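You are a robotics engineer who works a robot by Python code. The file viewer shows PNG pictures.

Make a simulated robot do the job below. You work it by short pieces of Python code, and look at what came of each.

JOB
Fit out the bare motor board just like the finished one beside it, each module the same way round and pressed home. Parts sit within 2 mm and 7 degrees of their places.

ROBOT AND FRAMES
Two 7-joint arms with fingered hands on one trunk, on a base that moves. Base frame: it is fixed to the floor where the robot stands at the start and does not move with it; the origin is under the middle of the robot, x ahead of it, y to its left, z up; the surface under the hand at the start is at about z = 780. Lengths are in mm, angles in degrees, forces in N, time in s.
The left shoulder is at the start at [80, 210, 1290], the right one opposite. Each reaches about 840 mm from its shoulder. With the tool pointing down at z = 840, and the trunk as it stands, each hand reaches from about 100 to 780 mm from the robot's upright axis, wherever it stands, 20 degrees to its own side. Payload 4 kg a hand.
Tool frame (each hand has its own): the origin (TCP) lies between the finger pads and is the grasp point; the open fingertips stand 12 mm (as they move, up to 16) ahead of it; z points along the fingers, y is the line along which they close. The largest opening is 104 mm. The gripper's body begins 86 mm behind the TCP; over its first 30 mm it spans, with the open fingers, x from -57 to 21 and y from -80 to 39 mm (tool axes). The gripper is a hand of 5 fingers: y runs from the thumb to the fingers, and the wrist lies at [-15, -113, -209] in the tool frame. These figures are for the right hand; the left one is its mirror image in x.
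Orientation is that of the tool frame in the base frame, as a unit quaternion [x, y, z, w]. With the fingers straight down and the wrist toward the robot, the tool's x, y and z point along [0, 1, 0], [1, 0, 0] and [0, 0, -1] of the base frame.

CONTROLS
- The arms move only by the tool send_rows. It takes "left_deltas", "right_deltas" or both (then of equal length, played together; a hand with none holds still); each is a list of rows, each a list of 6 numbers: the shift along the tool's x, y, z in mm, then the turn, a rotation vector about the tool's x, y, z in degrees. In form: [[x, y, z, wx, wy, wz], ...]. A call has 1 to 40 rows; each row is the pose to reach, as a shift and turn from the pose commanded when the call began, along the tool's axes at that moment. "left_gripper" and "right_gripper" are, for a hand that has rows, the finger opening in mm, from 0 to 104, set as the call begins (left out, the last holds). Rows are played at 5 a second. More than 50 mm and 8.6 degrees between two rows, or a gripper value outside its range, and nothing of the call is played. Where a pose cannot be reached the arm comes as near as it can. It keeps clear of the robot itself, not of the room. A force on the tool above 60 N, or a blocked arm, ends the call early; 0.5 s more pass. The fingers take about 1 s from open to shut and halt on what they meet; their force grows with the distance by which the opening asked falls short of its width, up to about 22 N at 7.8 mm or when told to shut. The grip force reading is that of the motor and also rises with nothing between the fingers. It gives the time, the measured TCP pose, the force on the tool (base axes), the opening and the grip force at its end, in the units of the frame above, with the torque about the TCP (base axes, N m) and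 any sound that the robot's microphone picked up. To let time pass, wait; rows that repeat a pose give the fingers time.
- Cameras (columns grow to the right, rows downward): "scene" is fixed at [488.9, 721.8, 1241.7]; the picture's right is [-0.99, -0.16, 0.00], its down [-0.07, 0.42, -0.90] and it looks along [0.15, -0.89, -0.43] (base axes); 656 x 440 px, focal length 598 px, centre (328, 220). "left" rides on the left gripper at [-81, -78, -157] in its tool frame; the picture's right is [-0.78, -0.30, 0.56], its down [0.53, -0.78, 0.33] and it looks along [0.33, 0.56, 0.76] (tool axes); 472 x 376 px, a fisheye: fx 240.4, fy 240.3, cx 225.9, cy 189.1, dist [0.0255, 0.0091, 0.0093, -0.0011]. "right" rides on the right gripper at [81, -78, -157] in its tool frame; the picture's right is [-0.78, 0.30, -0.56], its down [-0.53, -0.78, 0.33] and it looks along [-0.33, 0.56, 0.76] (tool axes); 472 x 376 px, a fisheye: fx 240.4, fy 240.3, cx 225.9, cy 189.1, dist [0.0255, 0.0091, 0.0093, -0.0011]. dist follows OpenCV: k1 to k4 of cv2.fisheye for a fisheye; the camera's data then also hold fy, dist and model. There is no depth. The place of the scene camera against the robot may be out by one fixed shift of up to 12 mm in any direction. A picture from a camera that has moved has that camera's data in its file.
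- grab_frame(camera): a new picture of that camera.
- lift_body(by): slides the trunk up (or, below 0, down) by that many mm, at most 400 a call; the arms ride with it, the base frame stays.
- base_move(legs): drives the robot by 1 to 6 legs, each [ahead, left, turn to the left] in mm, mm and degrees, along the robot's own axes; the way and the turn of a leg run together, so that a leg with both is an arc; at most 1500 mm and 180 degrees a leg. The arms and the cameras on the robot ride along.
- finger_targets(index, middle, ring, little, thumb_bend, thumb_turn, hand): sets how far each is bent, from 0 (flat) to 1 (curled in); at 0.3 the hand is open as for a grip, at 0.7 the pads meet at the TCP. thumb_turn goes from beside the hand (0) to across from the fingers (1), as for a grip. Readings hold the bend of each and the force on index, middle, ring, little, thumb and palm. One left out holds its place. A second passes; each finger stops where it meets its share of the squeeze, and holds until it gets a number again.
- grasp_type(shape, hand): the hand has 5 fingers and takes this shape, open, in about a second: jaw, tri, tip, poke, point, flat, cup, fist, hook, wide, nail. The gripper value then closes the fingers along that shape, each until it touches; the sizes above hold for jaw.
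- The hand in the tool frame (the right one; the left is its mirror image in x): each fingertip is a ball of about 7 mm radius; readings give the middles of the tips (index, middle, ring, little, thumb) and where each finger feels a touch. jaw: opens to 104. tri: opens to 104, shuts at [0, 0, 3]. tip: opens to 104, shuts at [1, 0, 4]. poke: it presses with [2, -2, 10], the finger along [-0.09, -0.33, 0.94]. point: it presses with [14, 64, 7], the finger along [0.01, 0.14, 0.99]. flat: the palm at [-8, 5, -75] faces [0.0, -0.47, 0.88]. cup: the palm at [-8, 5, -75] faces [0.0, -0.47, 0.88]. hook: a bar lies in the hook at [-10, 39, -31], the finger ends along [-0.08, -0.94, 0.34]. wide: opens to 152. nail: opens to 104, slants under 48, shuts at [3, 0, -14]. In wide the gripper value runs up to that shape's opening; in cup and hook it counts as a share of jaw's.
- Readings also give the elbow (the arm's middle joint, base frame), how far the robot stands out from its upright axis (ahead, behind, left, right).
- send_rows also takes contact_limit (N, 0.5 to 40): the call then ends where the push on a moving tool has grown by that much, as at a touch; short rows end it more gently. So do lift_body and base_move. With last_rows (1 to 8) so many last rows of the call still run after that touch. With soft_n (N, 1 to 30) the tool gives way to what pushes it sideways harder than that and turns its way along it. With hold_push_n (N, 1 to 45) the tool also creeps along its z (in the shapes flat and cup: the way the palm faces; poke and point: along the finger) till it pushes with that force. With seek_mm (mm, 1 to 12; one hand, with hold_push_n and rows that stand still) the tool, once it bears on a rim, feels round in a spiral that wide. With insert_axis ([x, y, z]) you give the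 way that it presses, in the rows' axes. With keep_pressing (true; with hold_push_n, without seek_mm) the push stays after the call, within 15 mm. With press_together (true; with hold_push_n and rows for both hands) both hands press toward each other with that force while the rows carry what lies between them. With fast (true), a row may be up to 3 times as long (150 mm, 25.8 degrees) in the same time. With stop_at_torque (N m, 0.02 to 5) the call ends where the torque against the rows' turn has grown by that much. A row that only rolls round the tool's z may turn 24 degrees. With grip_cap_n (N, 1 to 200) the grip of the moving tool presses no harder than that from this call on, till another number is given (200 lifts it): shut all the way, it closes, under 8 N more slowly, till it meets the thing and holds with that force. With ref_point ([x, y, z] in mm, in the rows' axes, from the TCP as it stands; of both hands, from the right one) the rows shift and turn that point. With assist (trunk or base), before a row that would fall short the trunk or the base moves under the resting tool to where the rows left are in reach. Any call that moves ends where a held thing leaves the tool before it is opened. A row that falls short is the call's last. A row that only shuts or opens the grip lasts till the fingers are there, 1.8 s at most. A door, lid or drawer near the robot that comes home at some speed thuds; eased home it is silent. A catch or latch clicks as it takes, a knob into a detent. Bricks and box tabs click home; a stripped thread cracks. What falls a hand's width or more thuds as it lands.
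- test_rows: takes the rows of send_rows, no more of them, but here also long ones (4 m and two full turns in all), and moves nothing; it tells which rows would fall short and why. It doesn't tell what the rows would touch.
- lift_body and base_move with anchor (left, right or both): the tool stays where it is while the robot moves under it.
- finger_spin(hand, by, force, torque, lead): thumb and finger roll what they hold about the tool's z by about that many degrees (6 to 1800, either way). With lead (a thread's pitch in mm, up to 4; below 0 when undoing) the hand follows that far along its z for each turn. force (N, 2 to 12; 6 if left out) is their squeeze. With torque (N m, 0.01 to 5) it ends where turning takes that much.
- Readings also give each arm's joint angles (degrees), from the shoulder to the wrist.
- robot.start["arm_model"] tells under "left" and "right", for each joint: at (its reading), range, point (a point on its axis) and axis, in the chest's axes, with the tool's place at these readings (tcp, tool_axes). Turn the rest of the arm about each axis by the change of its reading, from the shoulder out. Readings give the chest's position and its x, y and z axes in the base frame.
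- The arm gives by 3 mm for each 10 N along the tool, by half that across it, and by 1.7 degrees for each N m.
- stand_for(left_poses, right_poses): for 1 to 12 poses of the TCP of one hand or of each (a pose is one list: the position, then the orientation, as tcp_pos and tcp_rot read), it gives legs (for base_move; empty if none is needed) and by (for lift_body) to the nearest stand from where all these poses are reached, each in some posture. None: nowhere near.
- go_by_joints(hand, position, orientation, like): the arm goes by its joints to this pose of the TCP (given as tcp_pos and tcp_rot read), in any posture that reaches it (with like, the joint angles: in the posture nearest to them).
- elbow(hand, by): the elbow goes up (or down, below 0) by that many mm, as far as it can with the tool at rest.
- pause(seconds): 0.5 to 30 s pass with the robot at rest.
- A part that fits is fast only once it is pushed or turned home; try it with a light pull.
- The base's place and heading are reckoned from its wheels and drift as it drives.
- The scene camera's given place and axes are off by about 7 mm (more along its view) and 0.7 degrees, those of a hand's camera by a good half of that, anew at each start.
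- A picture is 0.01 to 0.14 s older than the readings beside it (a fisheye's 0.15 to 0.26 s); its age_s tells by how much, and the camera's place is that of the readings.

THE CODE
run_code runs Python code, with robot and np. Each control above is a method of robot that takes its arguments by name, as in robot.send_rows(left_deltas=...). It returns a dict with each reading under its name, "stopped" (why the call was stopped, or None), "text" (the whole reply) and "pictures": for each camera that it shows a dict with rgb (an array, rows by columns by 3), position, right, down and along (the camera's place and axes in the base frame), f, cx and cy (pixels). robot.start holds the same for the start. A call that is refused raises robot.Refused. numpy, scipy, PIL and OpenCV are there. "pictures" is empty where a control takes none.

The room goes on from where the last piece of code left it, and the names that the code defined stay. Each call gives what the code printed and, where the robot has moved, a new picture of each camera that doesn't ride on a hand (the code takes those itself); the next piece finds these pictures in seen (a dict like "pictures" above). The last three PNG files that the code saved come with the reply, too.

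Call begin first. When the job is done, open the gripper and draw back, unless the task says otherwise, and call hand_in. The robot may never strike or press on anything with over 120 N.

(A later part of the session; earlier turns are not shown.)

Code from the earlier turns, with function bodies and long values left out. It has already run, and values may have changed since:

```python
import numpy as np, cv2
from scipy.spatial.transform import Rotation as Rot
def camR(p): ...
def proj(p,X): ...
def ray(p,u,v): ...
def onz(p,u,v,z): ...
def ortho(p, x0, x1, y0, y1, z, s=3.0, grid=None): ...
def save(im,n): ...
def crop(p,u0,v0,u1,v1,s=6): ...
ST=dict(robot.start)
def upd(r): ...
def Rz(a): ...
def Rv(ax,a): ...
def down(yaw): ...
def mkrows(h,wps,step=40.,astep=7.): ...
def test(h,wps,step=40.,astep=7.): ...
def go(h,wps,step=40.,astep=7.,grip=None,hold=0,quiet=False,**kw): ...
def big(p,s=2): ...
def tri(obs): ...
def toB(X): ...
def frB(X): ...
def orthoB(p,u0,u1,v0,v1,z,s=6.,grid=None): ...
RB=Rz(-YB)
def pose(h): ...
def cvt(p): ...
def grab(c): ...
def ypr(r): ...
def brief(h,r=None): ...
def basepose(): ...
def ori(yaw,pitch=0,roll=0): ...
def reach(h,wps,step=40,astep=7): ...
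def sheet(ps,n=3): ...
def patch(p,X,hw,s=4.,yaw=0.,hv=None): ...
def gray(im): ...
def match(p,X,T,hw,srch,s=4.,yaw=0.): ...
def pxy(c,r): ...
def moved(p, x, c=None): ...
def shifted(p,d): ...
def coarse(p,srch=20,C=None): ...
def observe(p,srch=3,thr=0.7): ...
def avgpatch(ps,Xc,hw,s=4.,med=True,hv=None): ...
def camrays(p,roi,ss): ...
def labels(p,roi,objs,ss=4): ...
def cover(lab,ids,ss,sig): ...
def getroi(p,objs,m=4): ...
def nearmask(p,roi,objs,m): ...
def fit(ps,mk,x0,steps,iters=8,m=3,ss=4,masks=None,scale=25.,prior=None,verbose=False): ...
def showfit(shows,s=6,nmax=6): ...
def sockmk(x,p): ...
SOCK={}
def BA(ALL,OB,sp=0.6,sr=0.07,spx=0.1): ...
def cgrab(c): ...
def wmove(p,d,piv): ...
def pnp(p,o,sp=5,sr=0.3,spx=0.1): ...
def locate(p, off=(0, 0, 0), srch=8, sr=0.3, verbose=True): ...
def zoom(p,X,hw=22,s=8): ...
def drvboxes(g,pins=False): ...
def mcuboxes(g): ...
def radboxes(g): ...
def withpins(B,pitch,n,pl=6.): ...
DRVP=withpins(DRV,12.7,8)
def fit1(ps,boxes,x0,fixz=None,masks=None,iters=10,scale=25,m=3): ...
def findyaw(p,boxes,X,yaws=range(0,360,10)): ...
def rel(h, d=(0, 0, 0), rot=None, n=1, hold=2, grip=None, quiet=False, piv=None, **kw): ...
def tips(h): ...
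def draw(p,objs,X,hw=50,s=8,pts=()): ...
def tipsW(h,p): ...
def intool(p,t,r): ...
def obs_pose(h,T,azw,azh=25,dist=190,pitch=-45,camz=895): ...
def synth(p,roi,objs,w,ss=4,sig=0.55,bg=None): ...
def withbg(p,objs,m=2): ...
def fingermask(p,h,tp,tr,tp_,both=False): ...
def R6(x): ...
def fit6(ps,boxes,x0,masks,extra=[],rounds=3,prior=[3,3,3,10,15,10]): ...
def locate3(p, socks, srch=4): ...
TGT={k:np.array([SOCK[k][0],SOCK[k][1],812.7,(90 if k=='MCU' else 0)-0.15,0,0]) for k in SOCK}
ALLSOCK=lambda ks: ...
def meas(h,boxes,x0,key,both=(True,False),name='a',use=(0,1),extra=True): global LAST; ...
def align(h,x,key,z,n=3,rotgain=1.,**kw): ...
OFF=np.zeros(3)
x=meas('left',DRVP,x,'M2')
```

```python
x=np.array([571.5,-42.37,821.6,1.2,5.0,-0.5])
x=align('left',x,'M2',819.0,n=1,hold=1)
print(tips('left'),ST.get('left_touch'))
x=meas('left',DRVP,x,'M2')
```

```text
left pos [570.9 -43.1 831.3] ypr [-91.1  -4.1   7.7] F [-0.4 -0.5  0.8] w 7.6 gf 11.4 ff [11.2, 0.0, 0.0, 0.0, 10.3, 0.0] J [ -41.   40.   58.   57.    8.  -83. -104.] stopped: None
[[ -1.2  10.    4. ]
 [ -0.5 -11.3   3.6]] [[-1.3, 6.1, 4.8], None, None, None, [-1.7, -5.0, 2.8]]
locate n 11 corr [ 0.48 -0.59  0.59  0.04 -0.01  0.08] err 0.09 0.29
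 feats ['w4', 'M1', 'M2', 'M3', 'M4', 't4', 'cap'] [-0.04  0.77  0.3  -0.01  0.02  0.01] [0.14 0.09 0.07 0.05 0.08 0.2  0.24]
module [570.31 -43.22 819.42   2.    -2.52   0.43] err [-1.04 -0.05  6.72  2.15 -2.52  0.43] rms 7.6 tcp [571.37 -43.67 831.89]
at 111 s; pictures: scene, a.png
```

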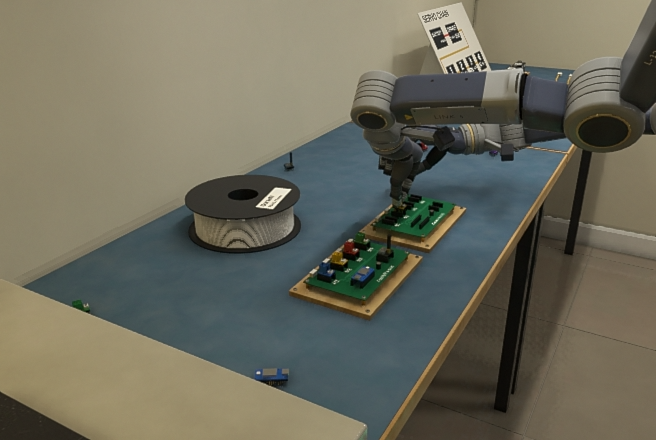

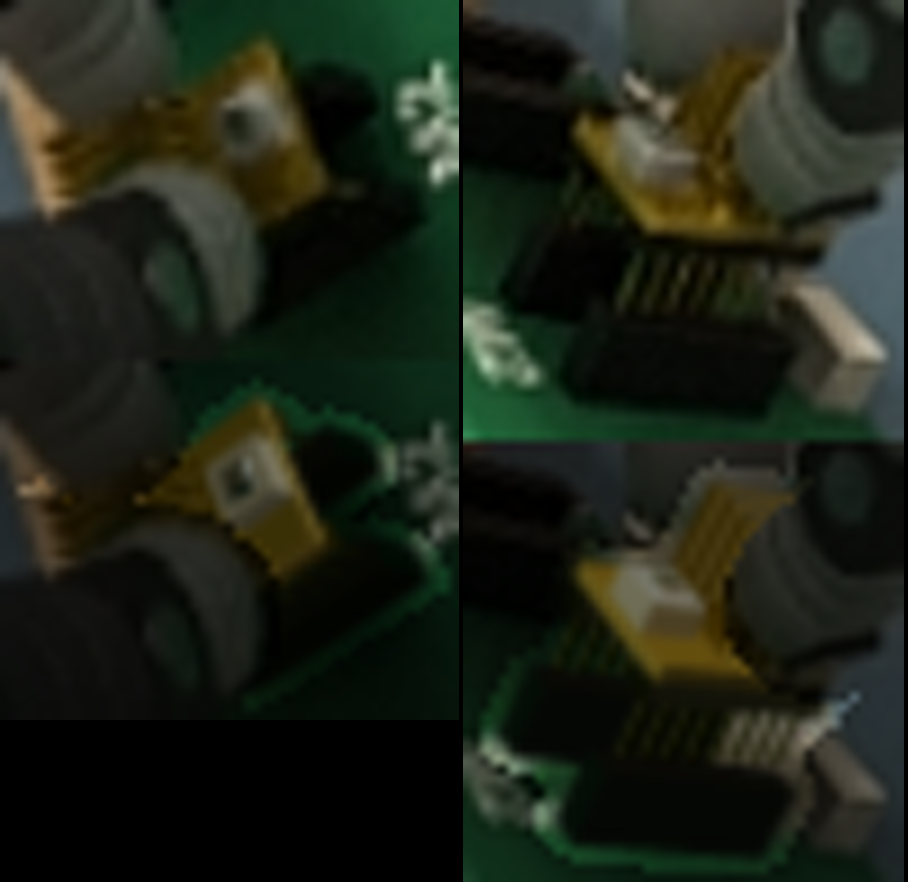

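```python
p,_=pose('left'); piv=p+(x[:3]-LAST['tp'])+[0.4,0,-10]
rel('left',[0.6,0,0],Rz(-1.5)*Rv([0,1,0],1.0),n=1,hold=1,piv=piv)
r=rel('left',[0,0,-7],n=7,hold=1,contact_limit=4)
print([l for l in r['text'].split('\n') if not l.startswith(('right','left_j','chest','stands','trunk'))])
x=meas('left',DRVP,[571.2,-43.2,817,0.5,-1,0],'M2')
```

```text
left pos [571.4 -43.  831.4] ypr [-92.4  -3.8   7. ] F [-0.3 -1.4  0. ] w 7.6 gf 12.3 ff [11.2, 0.1, 0.0, 0.0, 10.4, 0.0] J [ -39.   42.   57.   55.    8.  -84. -105.] stopped: None
left pos [571.  -44.2 831.5] ypr [-92.4  -3.8   7. ] F [ 0.9 -0.3  0.7] w 7.7 gf 11.9 ff [11.7, 0.0, 0.0, 0.0, 11.3, 0.0] J [ -39.   41.   57.   55.    8.  -83. -105.] stopped: stopped in row 5 (left hand): the force on the tool changed by as much as was asked; the commanded pose now lies on the row's line, as far along as the tool got
['t: 113.5', 'left_tcp_pos: [518.5, -243.2, 831.5]', 'left_tcp_rot: [0.978, -0.198, 0.053, 0.045]', 'left_force: [0.7, -0.6, 0.7]', 'left_wrist_torque: [0.0, 0.02, 0.0]', 'left_width: 7.7', 'left_finger_force: 11.9', 'left_shape: tip', 'left_bend: [0.67, 1.0, 1.0, 1.0, 0.67, 1.0]', 'left_finger forces: [11.7, 0.0, 0.0, 0.0, 11.3, 0.0]', 'left_fingertips: [[-1.2, 10.0, 4.0], [8.0, -1.9, -59.6], [25.1, -4.1, -65.1], [37.0, -5.2, -70.0], [0.5, -9.6, 1.3]]', 'left_touch: [[-0.7, 6.1, 3.6], -, -, -, [-0.3, -5.0, 3.5]]', 'left_elbow: [263.9, -46.9, 1058.0]', "left joints allow a turn about the tool's z of: [60.0, -100.0]", 'robot x, y, heading: [35.7, -42.8, -20.2]', "stopped in row 5 (left hand): the force on the tool changed by as much as was asked; the commanded pose now lies on the row's line, as far along as the tool got"]
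locate n 11 corr [-0.05 -0.32  0.14 -0.    0.03  0.07] err 0.09 0.24
 feats ['w2', 'w4', 'M1', 'M2', 'M3', 'M4', 't4', 'cap'] [ 0.76  0.72 -0.45 -0.02  0.03  0.03] [2.32 0.11 0.03 0.07 0.09 0.15 0.1  0.19]
module [570.66 -43.14 817.54  -2.07   0.77   2.84] err [-0.69  0.03  4.84 -1.92  0.77  2.84] rms 7.1 tcp [570.95 -44.54 831.64]
at 113 s; pictures: scene, a.png
```

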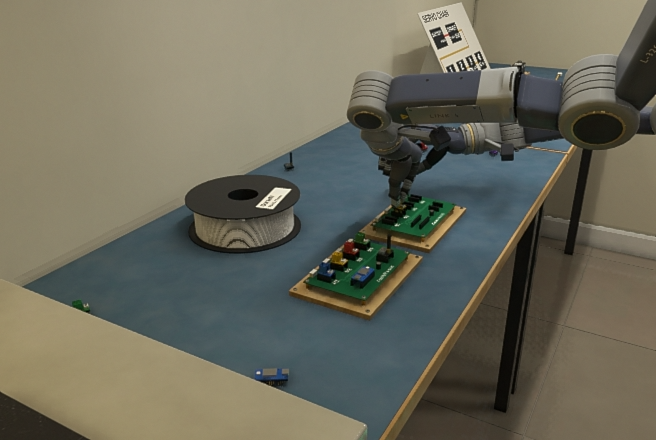

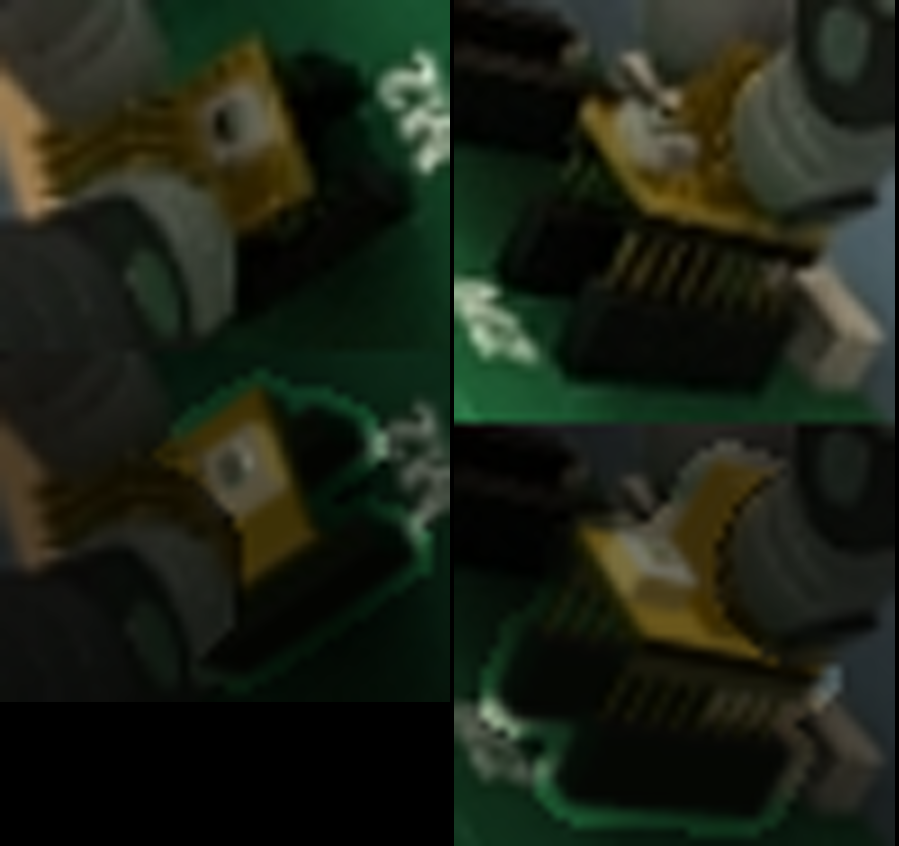

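```python
def mf(h):
    return RB.apply(ST.get(h+'_mean force',ST[h+'_force'])).round(1)
def extra_text(r): return [l for l in r['text'].split('\n') if not l.startswith(('right','left','chest','stands','trunk','robot x','t:'))]
rel('left',[0.6,0,0],n=1,hold=1,quiet=True)
for i in range(2):
    r=rel('left',[0,0,-1.5],n=1,hold=3); print(mf('left'),extra_text(r))
x=meas('left',DRVP,[571.2,-43.2,816,0.5,0,0],'M2')
```

```text
left pos [573.  -45.  830.1] ypr [-92.4  -3.8   7. ] F [0.4 0.5 3.5] w 7.7 gf 11.8 ff [11.2, 0.0, 0.1, 0.0, 11.4, 0.0] J [ -39.   42.   57.   54.    8.  -83. -105.] stopped: None
[-0.9 -0.4  2.5] []
left pos [572.3 -43.7 830.6] ypr [-92.4  -3.8   7. ] F [0.4 0.1 5.1] w 7.7 gf 12.3 ff [11.3, 0.0, 0.1, 0.1, 11.6, 0.0] J [ -39.   42.   57.   54.    8.  -83. -105.] stopped: None
[0.2 0.1 4.6] []
locate n 11 corr [-0.38  0.81  0.47  0.01  0.06 -0.01] err 0.11 0.23
 feats ['w4', 'M1', 'M2', 'M3', 'M4', 't4', 'cap'] [ 0.62  0.89 -0.09 -0.03  0.03  0.01] [0.16 0.07 0.1  0.04 0.06 0.17 0.23]
module [570.47 -43.57 817.51  -0.     1.2    5.11] err [-0.88 -0.4   4.81  0.15  1.2   5.11] rms 7.3 tcp [571.93 -42.92 831.07]
at 116 s; pictures: scene, a.png
```

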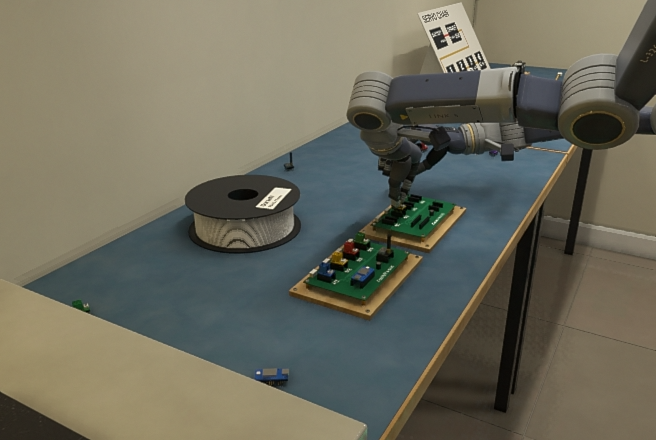

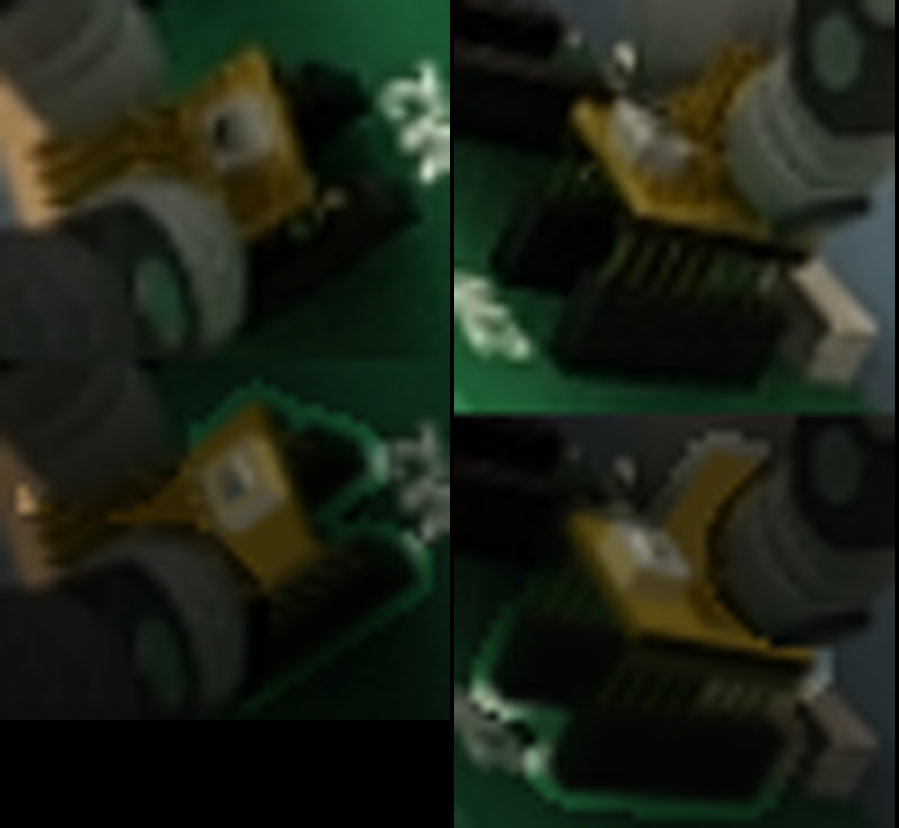

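```python
def cgrabN(c,n=6):
    ps=[cgrab(c) for _ in range(n)]; q=dict(ps[-1]); q['f32']=np.mean([p['rgb'].astype(np.float32) for p in ps],0); q['rgb']=np.round(q['f32']).astype(np.uint8); return q
def bright(im,g=0.55): return (255*(im/255.)**g).clip(0,255).astype(np.uint8)
def drawpins(p,pitch,n,T,im,X,hw,s,col=(255,0,255)):
    u=proj(p,X); o=np.round(u)-hw
    for sg in(-1,1):
        for i in range(n):
            Q=R6(T).apply([(i-(n-1)/2)*2.54,sg*pitch/2,0])+[T[0],T[1],808.3]
            cv2.circle(im,tuple(np.round(((proj(p,Q)-o+0.5)*s-0.5)*16).astype(int).tolist()),40,col,-1,cv2.LINE_AA,4)
    return im
pl=cgrabN('left'); pr=cgrabN('right'); ql=locate(pl,sr=0.07); qr=locate3(pr,[])
Xc=[571,-43,813]
save(np.hstack([drawpins(q,12.7,8,TGT['M2'],bright(zoom(q,Xc,24,16)),Xc,24,16) for q in(ql,qr)]),'a')
print(ST['t'])
```

```text
locate n 11 corr [-0.38  0.81  0.47  0.01  0.06 -0.01] err 0.11 0.24
 feats ['w4', 'M1', 'M2', 'M3', 'M4', 't4', 'cap'] [ 0.62  0.89 -0.09 -0.03  0.03  0.01] [0.16 0.07 0.1  0.04 0.06 0.17 0.23]
115.9
at 116 s; pictures: a.png
```

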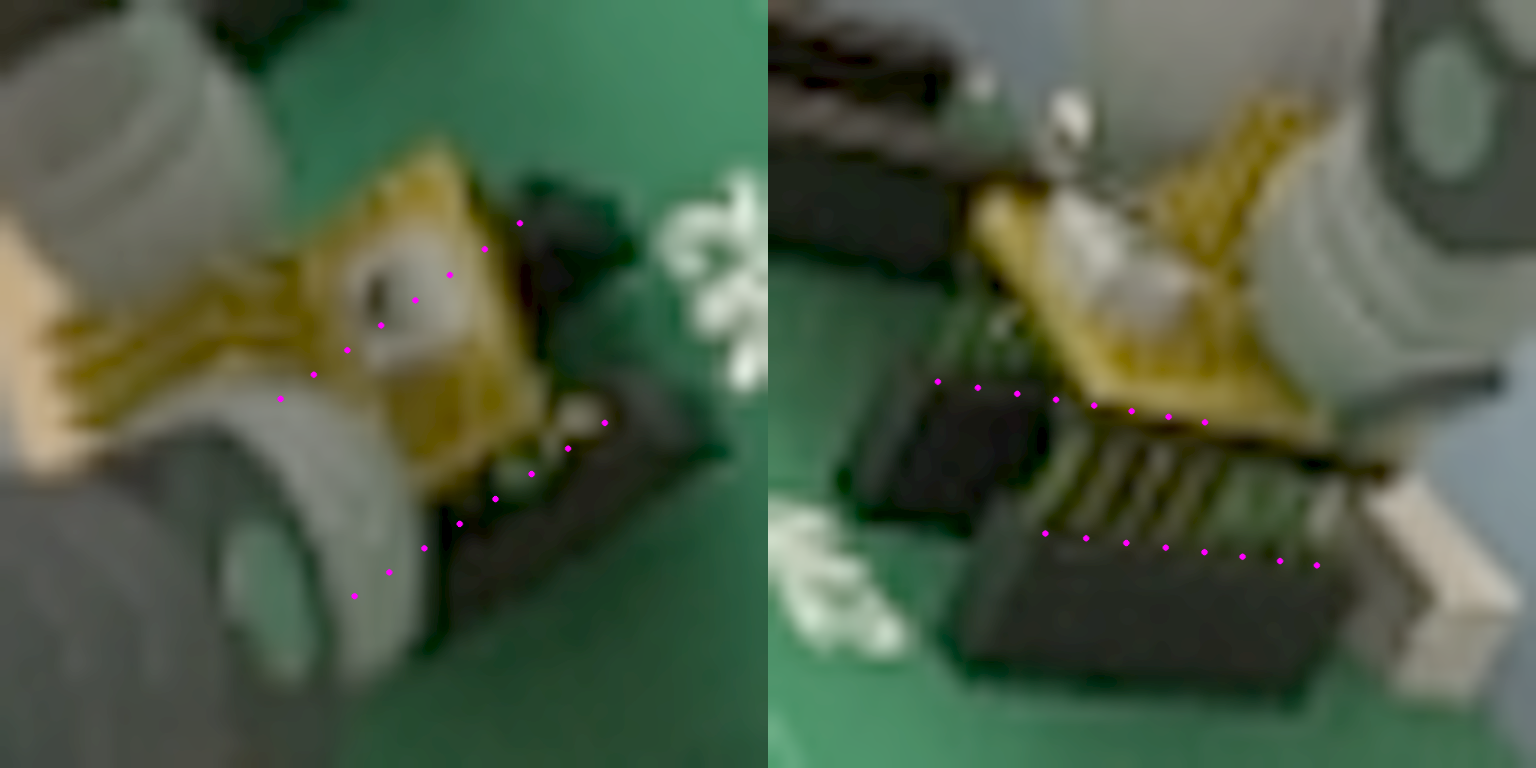

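```python
rel('left',[0,0,4],n=1,hold=1,quiet=True)
rel('left',[0.5,-0.4,0],n=1,hold=2)
x=meas('left',DRVP,[571.2,-43.2,819,0,1,3],'M2',name='b')
def pinerr(x,key): return (x[:3]+R6(x).apply([0,0,-10.1])-[*TGT[key][:2],808.3]).round(2)
print(pinerr(x,'M2'))
def pinview(key,pitch,n,hw=24,s=16):
    Xc=[*TGT[key][:2],813]
    return np.hstack([drawpins(q,pitch,n,TGT[key],bright(zoom(q,Xc,hw,s)),Xc,hw,s) for q in LAST['qs']])
save(pinview('M2',12.7,8),'a')
```

```text
left pos [571.4 -43.2 831.7] ypr [-92.4  -3.8   7. ] F [-1.1 -1.1 -0.8] w 7.3 gf 11.8 ff [10.7, 0.1, 0.0, 0.1, 10.5, 0.1] J [ -39.   42.   56.   55.    8.  -83. -105.] stopped: None
locate n 11 corr [ 0.26 -0.68  2.39 -0.02  0.01  0.08] err 0.1 0.22
 feats ['w4', 'M1', 'M2', 'M3', 'M4', 't4', 'cap'] [ 0.61  0.78 -0.17 -0.01  0.05  0.02] [0.13 0.04 0.07 0.15 0.07 0.14 0.23]
module [571.35 -43.06 818.33  -1.31   1.18   1.64] err [ 0.    0.11  5.63 -1.16  1.18  1.64] rms 7.6 tcp [571.62 -43.91 834.09]
[-0.2   0.41 -0.07]
at 118 s; pictures: scene, b.png, a.png
```

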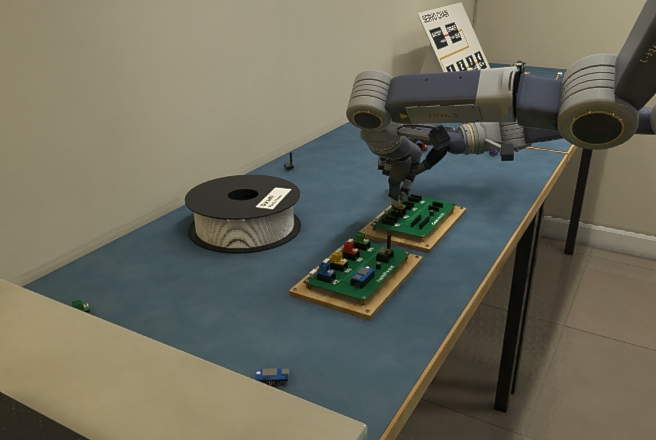

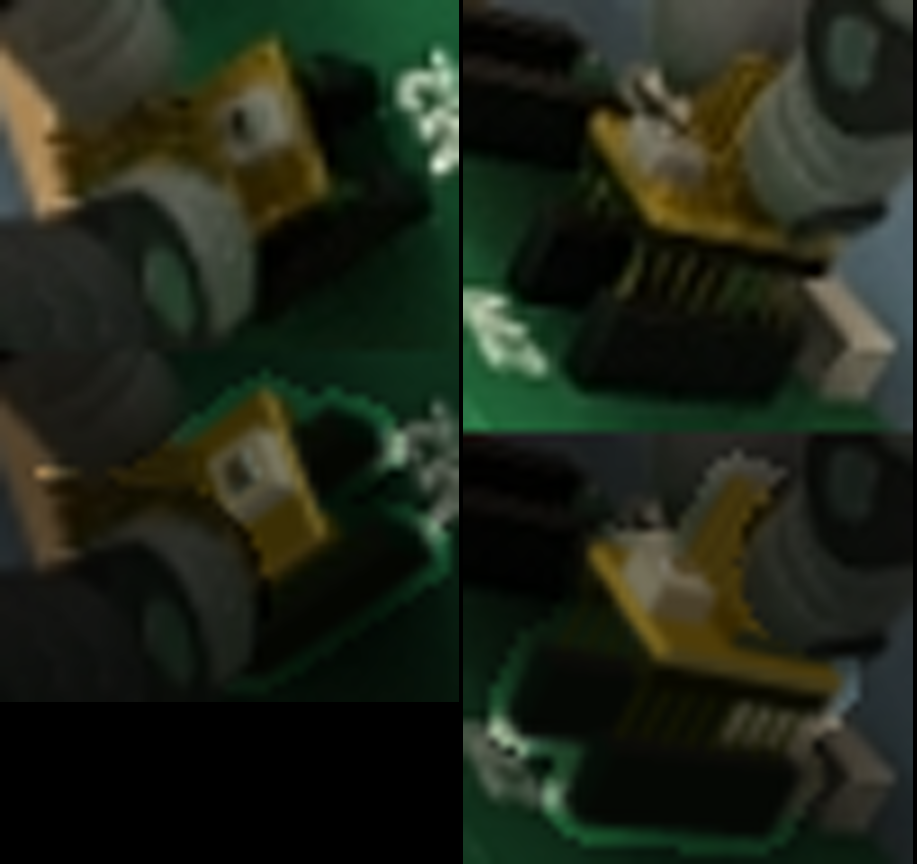

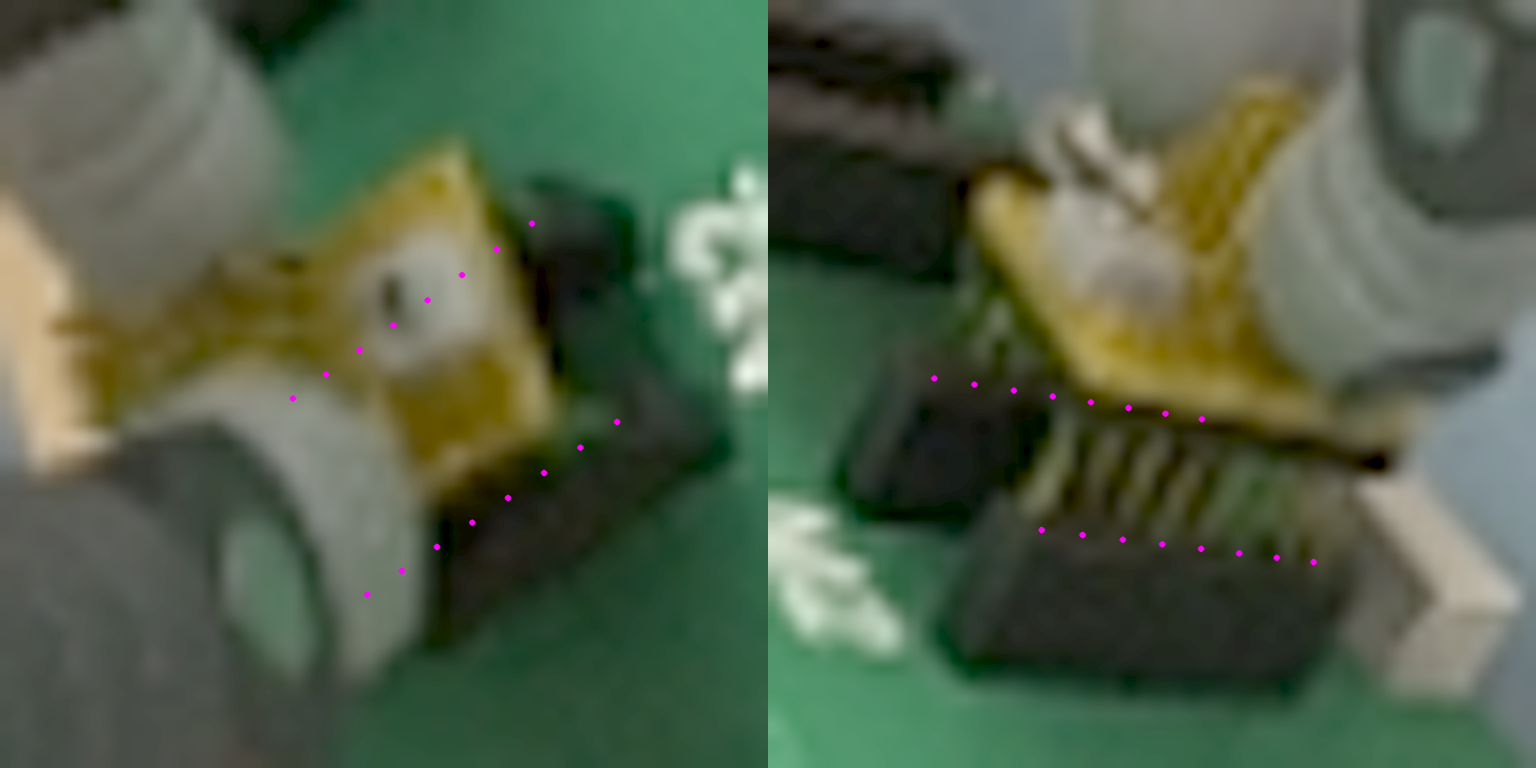

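```python
rel('left',[0.4,-0.4,0],n=1,hold=1,quiet=True)
for i in range(3):
    r=rel('left',[0,0,-1.7],n=1,hold=2); print(mf('left'),extra_text(r))
x=meas('left',DRVP,[571.4,-43.2,816.5,0,1,1],'M2',name='b'); print(pinerr(x,'M2'))
save(pinview('M2',12.7,8),'a')
```

```text
left pos [572.9 -44.7 831.6] ypr [-92.4  -3.8   7. ] F [0.2 0.2 1. ] w 7.3 gf 11.8 ff [10.7, 0.1, 0.1, 0.0, 11.3, 0.0] J [ -39.   42.   56.   54.    8.  -83. -105.] stopped: None
[-0.2  0.3  0.8] []
left pos [572.6 -44.3 831.4] ypr [-92.4  -3.8   7. ] F [-1.7 -0.2  4.3] w 7.4 gf 11.9 ff [11.4, 0.1, 0.1, 0.1, 11.9, 0.0] J [ -39.   42.   56.   54.    8.  -83. -105.] stopped: None
[-0.7  0.8  4.5] []
left pos [572.5 -44.4 831. ] ypr [-92.4  -3.9   7.1] F [-0.2  1.1  6.3] w 7.2 gf 11.8 ff [11.0, 0.1, 0.1, 0.1, 12.2, 0.0] J [ -39.   42.   56.   54.    8.  -83. -105.] stopped: None
[-0.4  1.5  6.6] []
locate n 11 corr [-0.11  0.32  0.5  -0.03  0.02  0.05] err 0.08 0.21
 feats ['w4', 'M1', 'M2', 'M3', 'M4', 't4', 'cap'] [ 0.62  0.94  0.01 -0.02  0.03  0.05] [0.08 0.04 0.1  0.07 0.09 0.14 0.23]
module [570.88 -43.35 817.39  -2.86   1.17   4.57] err [-0.47 -0.18  4.69 -2.71  1.17  4.57] rms 7.4 tcp [572.44 -44.06 831.5 ]
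[-0.63  0.63 -0.97]
at 120 s; pictures: scene, b.png, a.png
```

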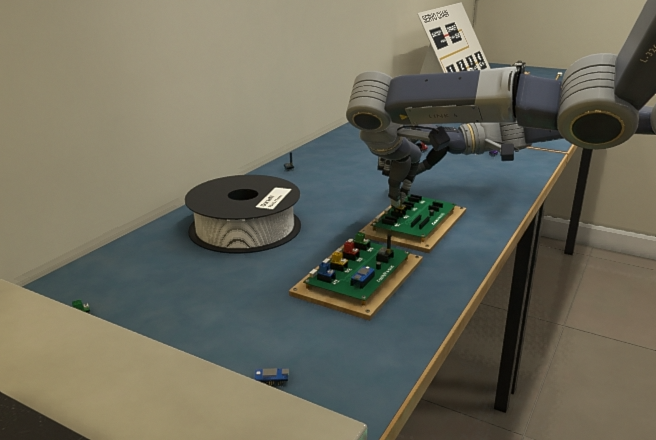

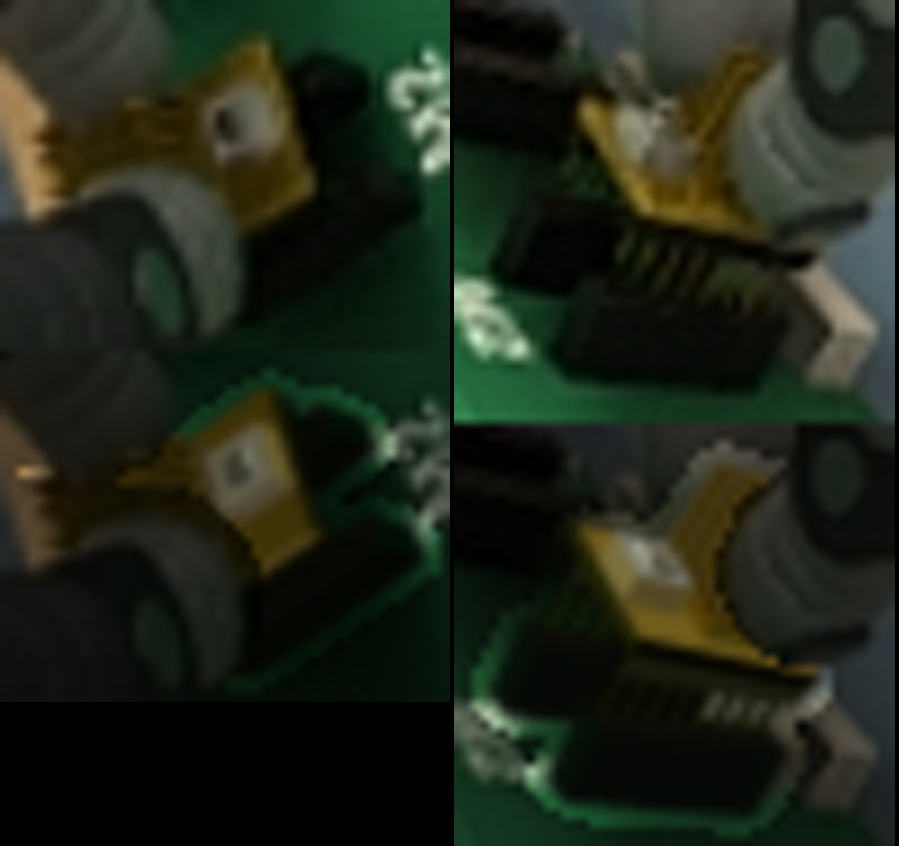

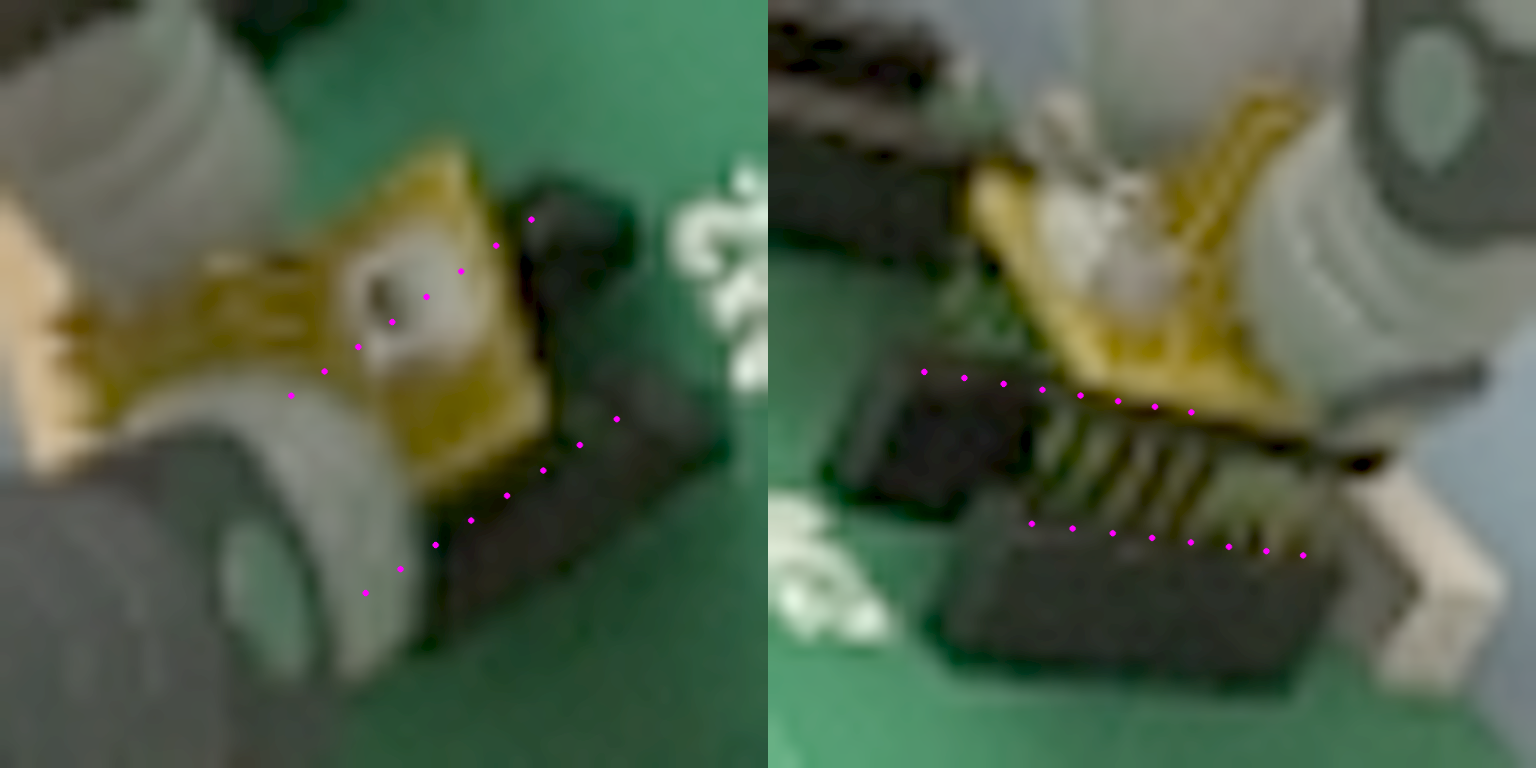

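```python
r=rel('left',[0,0,2.6],n=1,hold=2); print(mf('left'))
r=rel('left',[0,0,0],n=1,hold=4,grip=19); print(mf('left'),extra_text(r))
r=rel('left',[0,0,30],n=3,hold=2)
x=meas('left',DRVP,[571.4,-43.2,817.5,0,0,0],'M2',name='b'); print(pinerr(x,'M2'))
save(pinview('M2',12.7,8),'a')
```

```text
left pos [572.5 -44.4 831.5] ypr [-92.3  -3.9   6.9] F [-0.4  0.9  4. ] w 6.7 gf 12.2 ff [10.8, 0.0, 0.0, 0.0, 11.7, 0.0] J [ -39.   42.   56.   54.    8.  -83. -105.] stopped: None
[-0.8  0.7  4.2]
left pos [573.1 -43.5 829.1] ypr [-92.3  -3.9   6.8] F [ 0.9 -0.2 -0.2] w 18.4 gf 0.0 ff [0.0, 0.0, 0.0, 0.1, 0.0, 0.1] J [ -39.   42.   56.   54.    8.  -83. -105.] stopped: None
[-0.1  0.2  0.9] []
left pos [573.9 -45.1 859. ] ypr [-92.4  -3.9   6.9] F [0.1 0.6 0.7] w 18.4 gf 0.0 ff [0.0, 0.1, 0.0, 0.1, 0.1, 0.0] J [ -40.   42.   55.   59.    8.  -87. -102.] stopped: None
locate n 11 corr [ 0.6   0.33 -0.26 -0.01  0.02  0.04] err 0.09 0.17
 feats ['w4', 'M1', 'M2', 'M3', 'M4', 't4', 'cap'] [ 0.64  0.82 -0.2  -0.02  0.06  0.03] [0.1  0.03 0.09 0.14 0.06 0.13 0.15]
module [571.55 -43.31 817.84  -3.33   0.6    0.85] err [ 0.2  -0.14  5.14 -3.18  0.6   0.85] rms 8.9 tcp [574.48 -44.73 858.74]
[ 0.11  0.02 -0.55]
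at 124 s; pictures: scene, b.png, a.png
```

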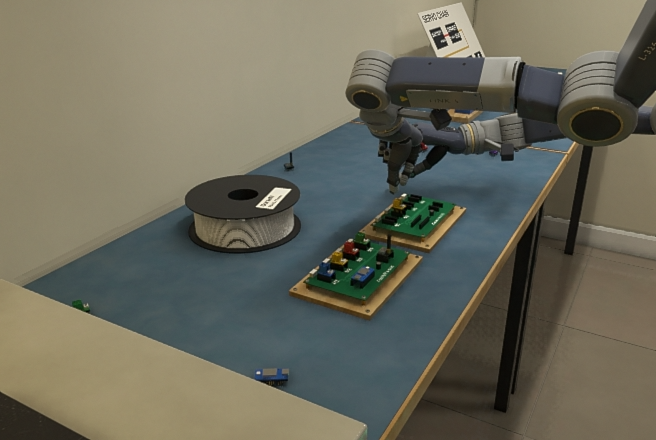

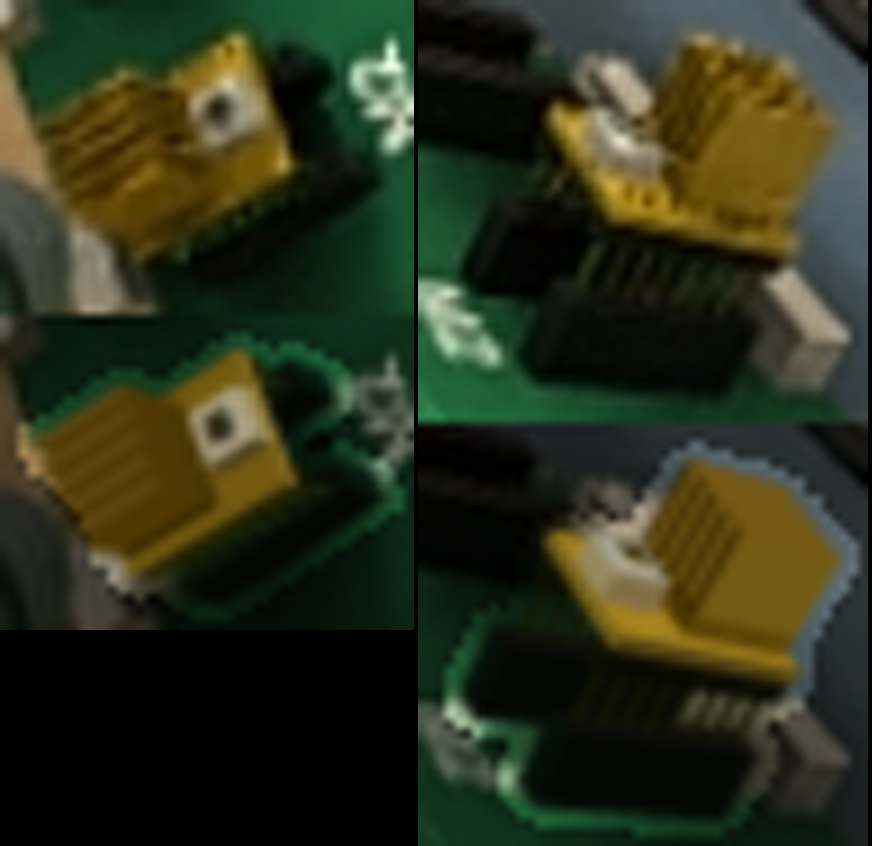

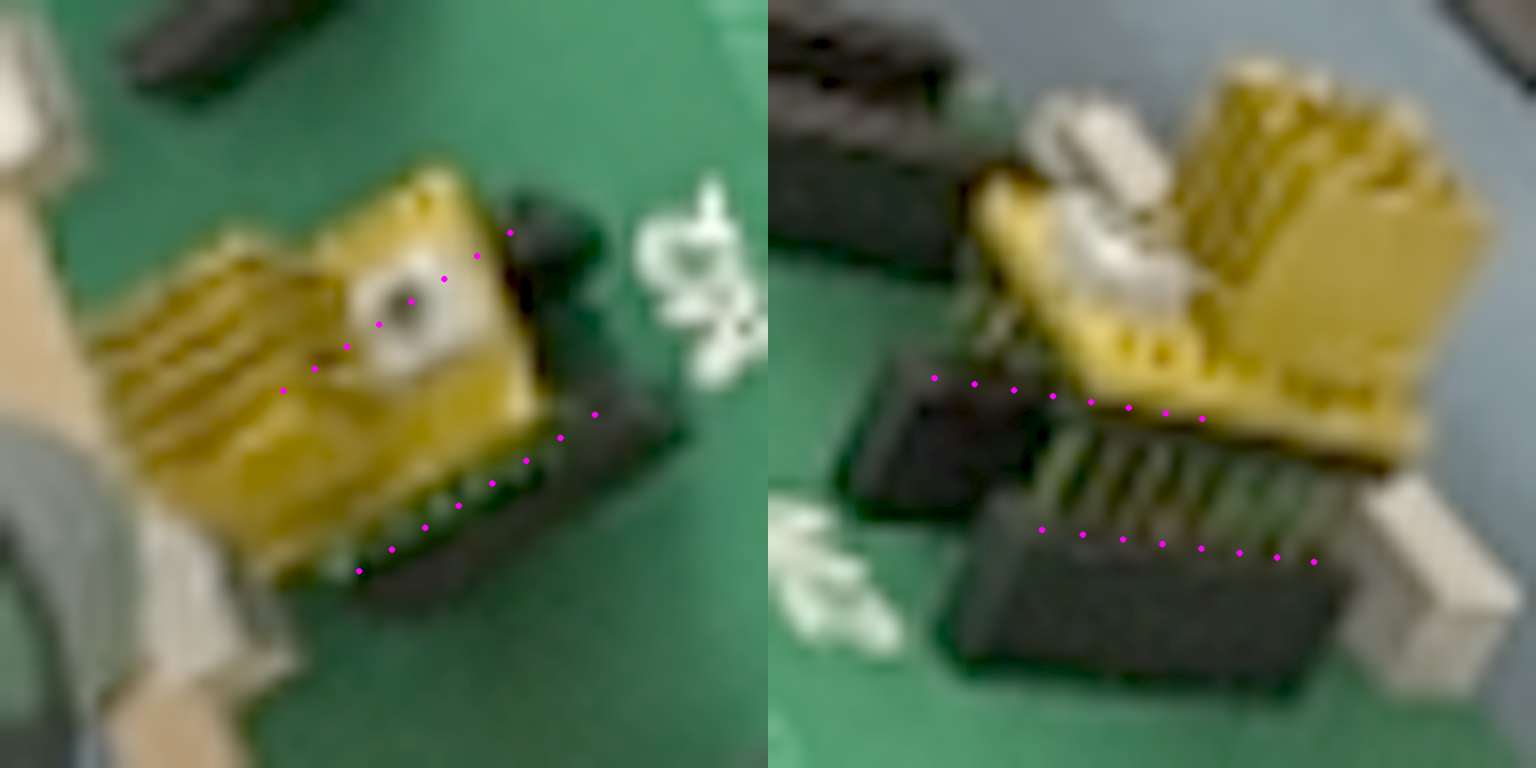

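```python
go('left',[([590,-20,890],ori(-60)),([615,10,865],ori(-20))],hold=3)
p1=locate(cgrab('left'),sr=0.07); p2=locate3(cgrab('right'),[])
x,sd,rms,sh=fit6([p1,p2],DRVP,x,None,extra=ALLSOCK(['M2'])); print((x-TGT['M2']).round(2),rms)
save(showfit(sh,9),'a')
x1,sd,rms,sh=fit6([p1],DRVP,x,None,extra=ALLSOCK(['M2']),prior=[2,2,.1,5,.3,.3]); print((x1-TGT['M2']).round(2),rms)
save(bright(patch(p1,[571.3,-43.2,817.8],22,16.)[0]),'b')
```

```text
left pos [613.9  11.3 864. ] ypr [-20.3   0.1  -0.2] F [-0.1  0.8  0.7] w 18.4 gf 0.0 ff [0.1, 0.0, 0.0, 0.0, 0.0, 0.1] J [-58.  40.  71.  75. -18. -58. -34.] stopped: None
locate n 12 corr [ 0.84  0.15  0.43 -0.04 -0.01  0.16] err 0.05 0.08
 feats ['w4', 'M1', 'M2', 'M3', 'M4', 't4', 'cap'] [ 0.65  0.8  -0.23 -0.03  0.05  0.03] [0.13 0.03 0.1  0.15 0.08 0.11 0.24]
[ 0.16 -0.15  5.18 -4.47 -0.49 -0.64] 9.848226490294916
[ 0.24 -0.2   5.16 -4.55 -0.28 -1.14] 10.499601657051628
at 127 s; pictures: scene, a.png, b.png
```

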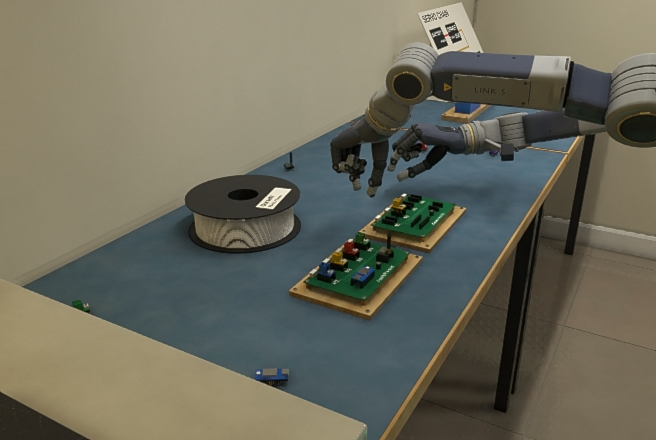

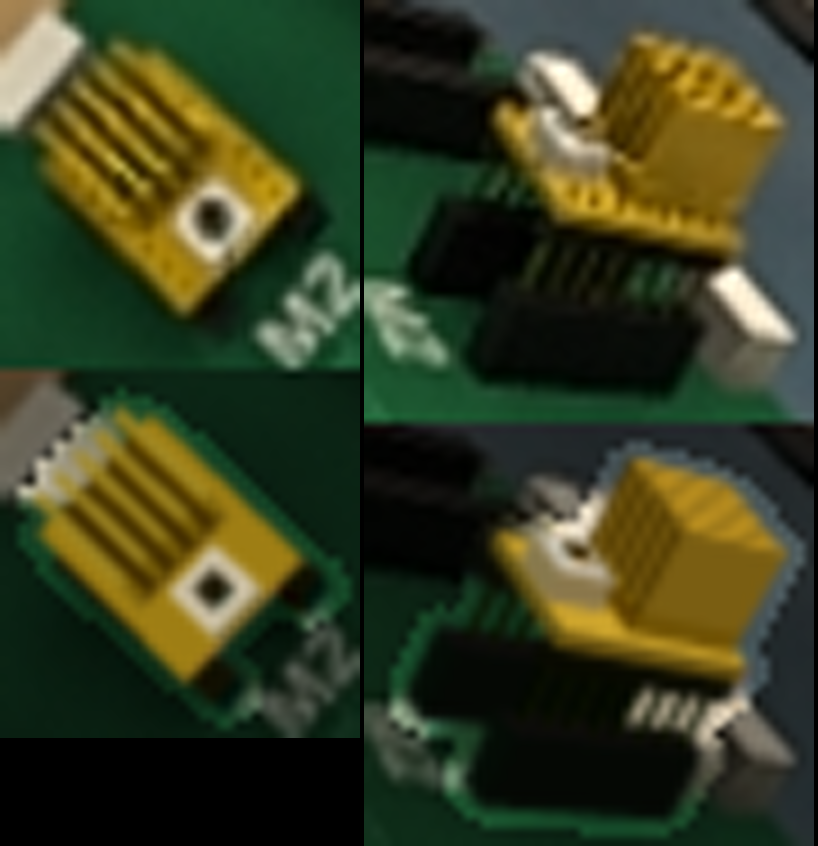

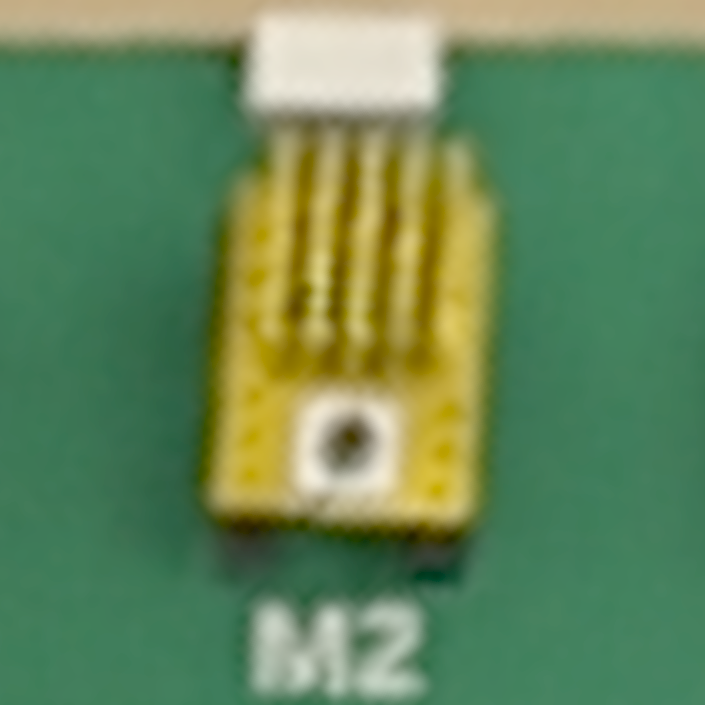

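```python
XM=x.copy()
def tcpB(h):
    p=cgrab(h); q=locate(p,off=OFF,sr=0.07,verbose=False); return p['tp']+q['corr'][:3],q,p
g=XM[:3]+Rz(XM[3]).apply([3.3,0,0])
go('left',[([590,-20,880],ori(-60)),(g+[0,0,35],ori(-92.6))],grip=21,hold=2)
tp,q,p=tcpB('left'); print(tp,tips('left'))
d=g+[0,0,9.2]-tp; print(d)
rel('left',[d[0],d[1],d[2]+10],n=2,hold=2)
tp,q,p=tcpB('left'); d=g+[0,0,9.2]-tp; print(d)
rel('left',d,n=3,hold=2,contact_limit=3)
tp,q,p=tcpB('left'); print(g+[0,0,9.2]-tp)
pr=locate3(cgrab('right'),[])
save(np.hstack([bright(zoom(qq,g,30,12)) for qq in(q,pr)]),'a')
```

```text
left pos [575.8 -42.4 852.9] ypr [-92.4   0.2   0.2] F [0.1 0.7 0. ] w 19.7 gf 0.1 ff [0.0, 0.1, 0.0, 0.0, 0.0, 0.0] J [-36.  47.  54.  50.   0. -88. -98.] stopped: None
[575.95549411 -43.09336382 854.89778122] [[  0.1  17.9   4.1]
 [ -0.7 -17.7   2.6]]
[ -1.15714602  -0.49671739 -27.81333499]
left pos [573.1 -43.9 835.6] ypr [-92.4   0.2   0.2] F [0.1 0.4 0.9] w 19.7 gf 0.1 ff [0.1, 0.0, 0.0, 0.1, 0.0, 0.0] J [-35.  46.  53.  47.   1. -85. -99.] stopped: None
[ 0.84022466  0.02716244 -9.29765642]
left pos [574.9 -44.4 825.7] ypr [-92.4   0.2   0.2] F [ 1.  -0.4 -0.8] w 19.7 gf 0.1 ff [0.1, 0.0, 0.1, 0.0, 0.0, 0.0] J [-34.  46.  53.  45.   1. -84. -99.] stopped: None
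[0.12449751 1.53071518 1.40252605]
 feats ['w4', 'M1', 'M2', 'M3', 'M4', 't4', 'cap'] [ 0.65  0.83 -0.21 -0.02  0.06  0.02] [0.09 0.03 0.09 0.14 0.05 0.13 0.21]
at 132 s; pictures: scene, a.png
```

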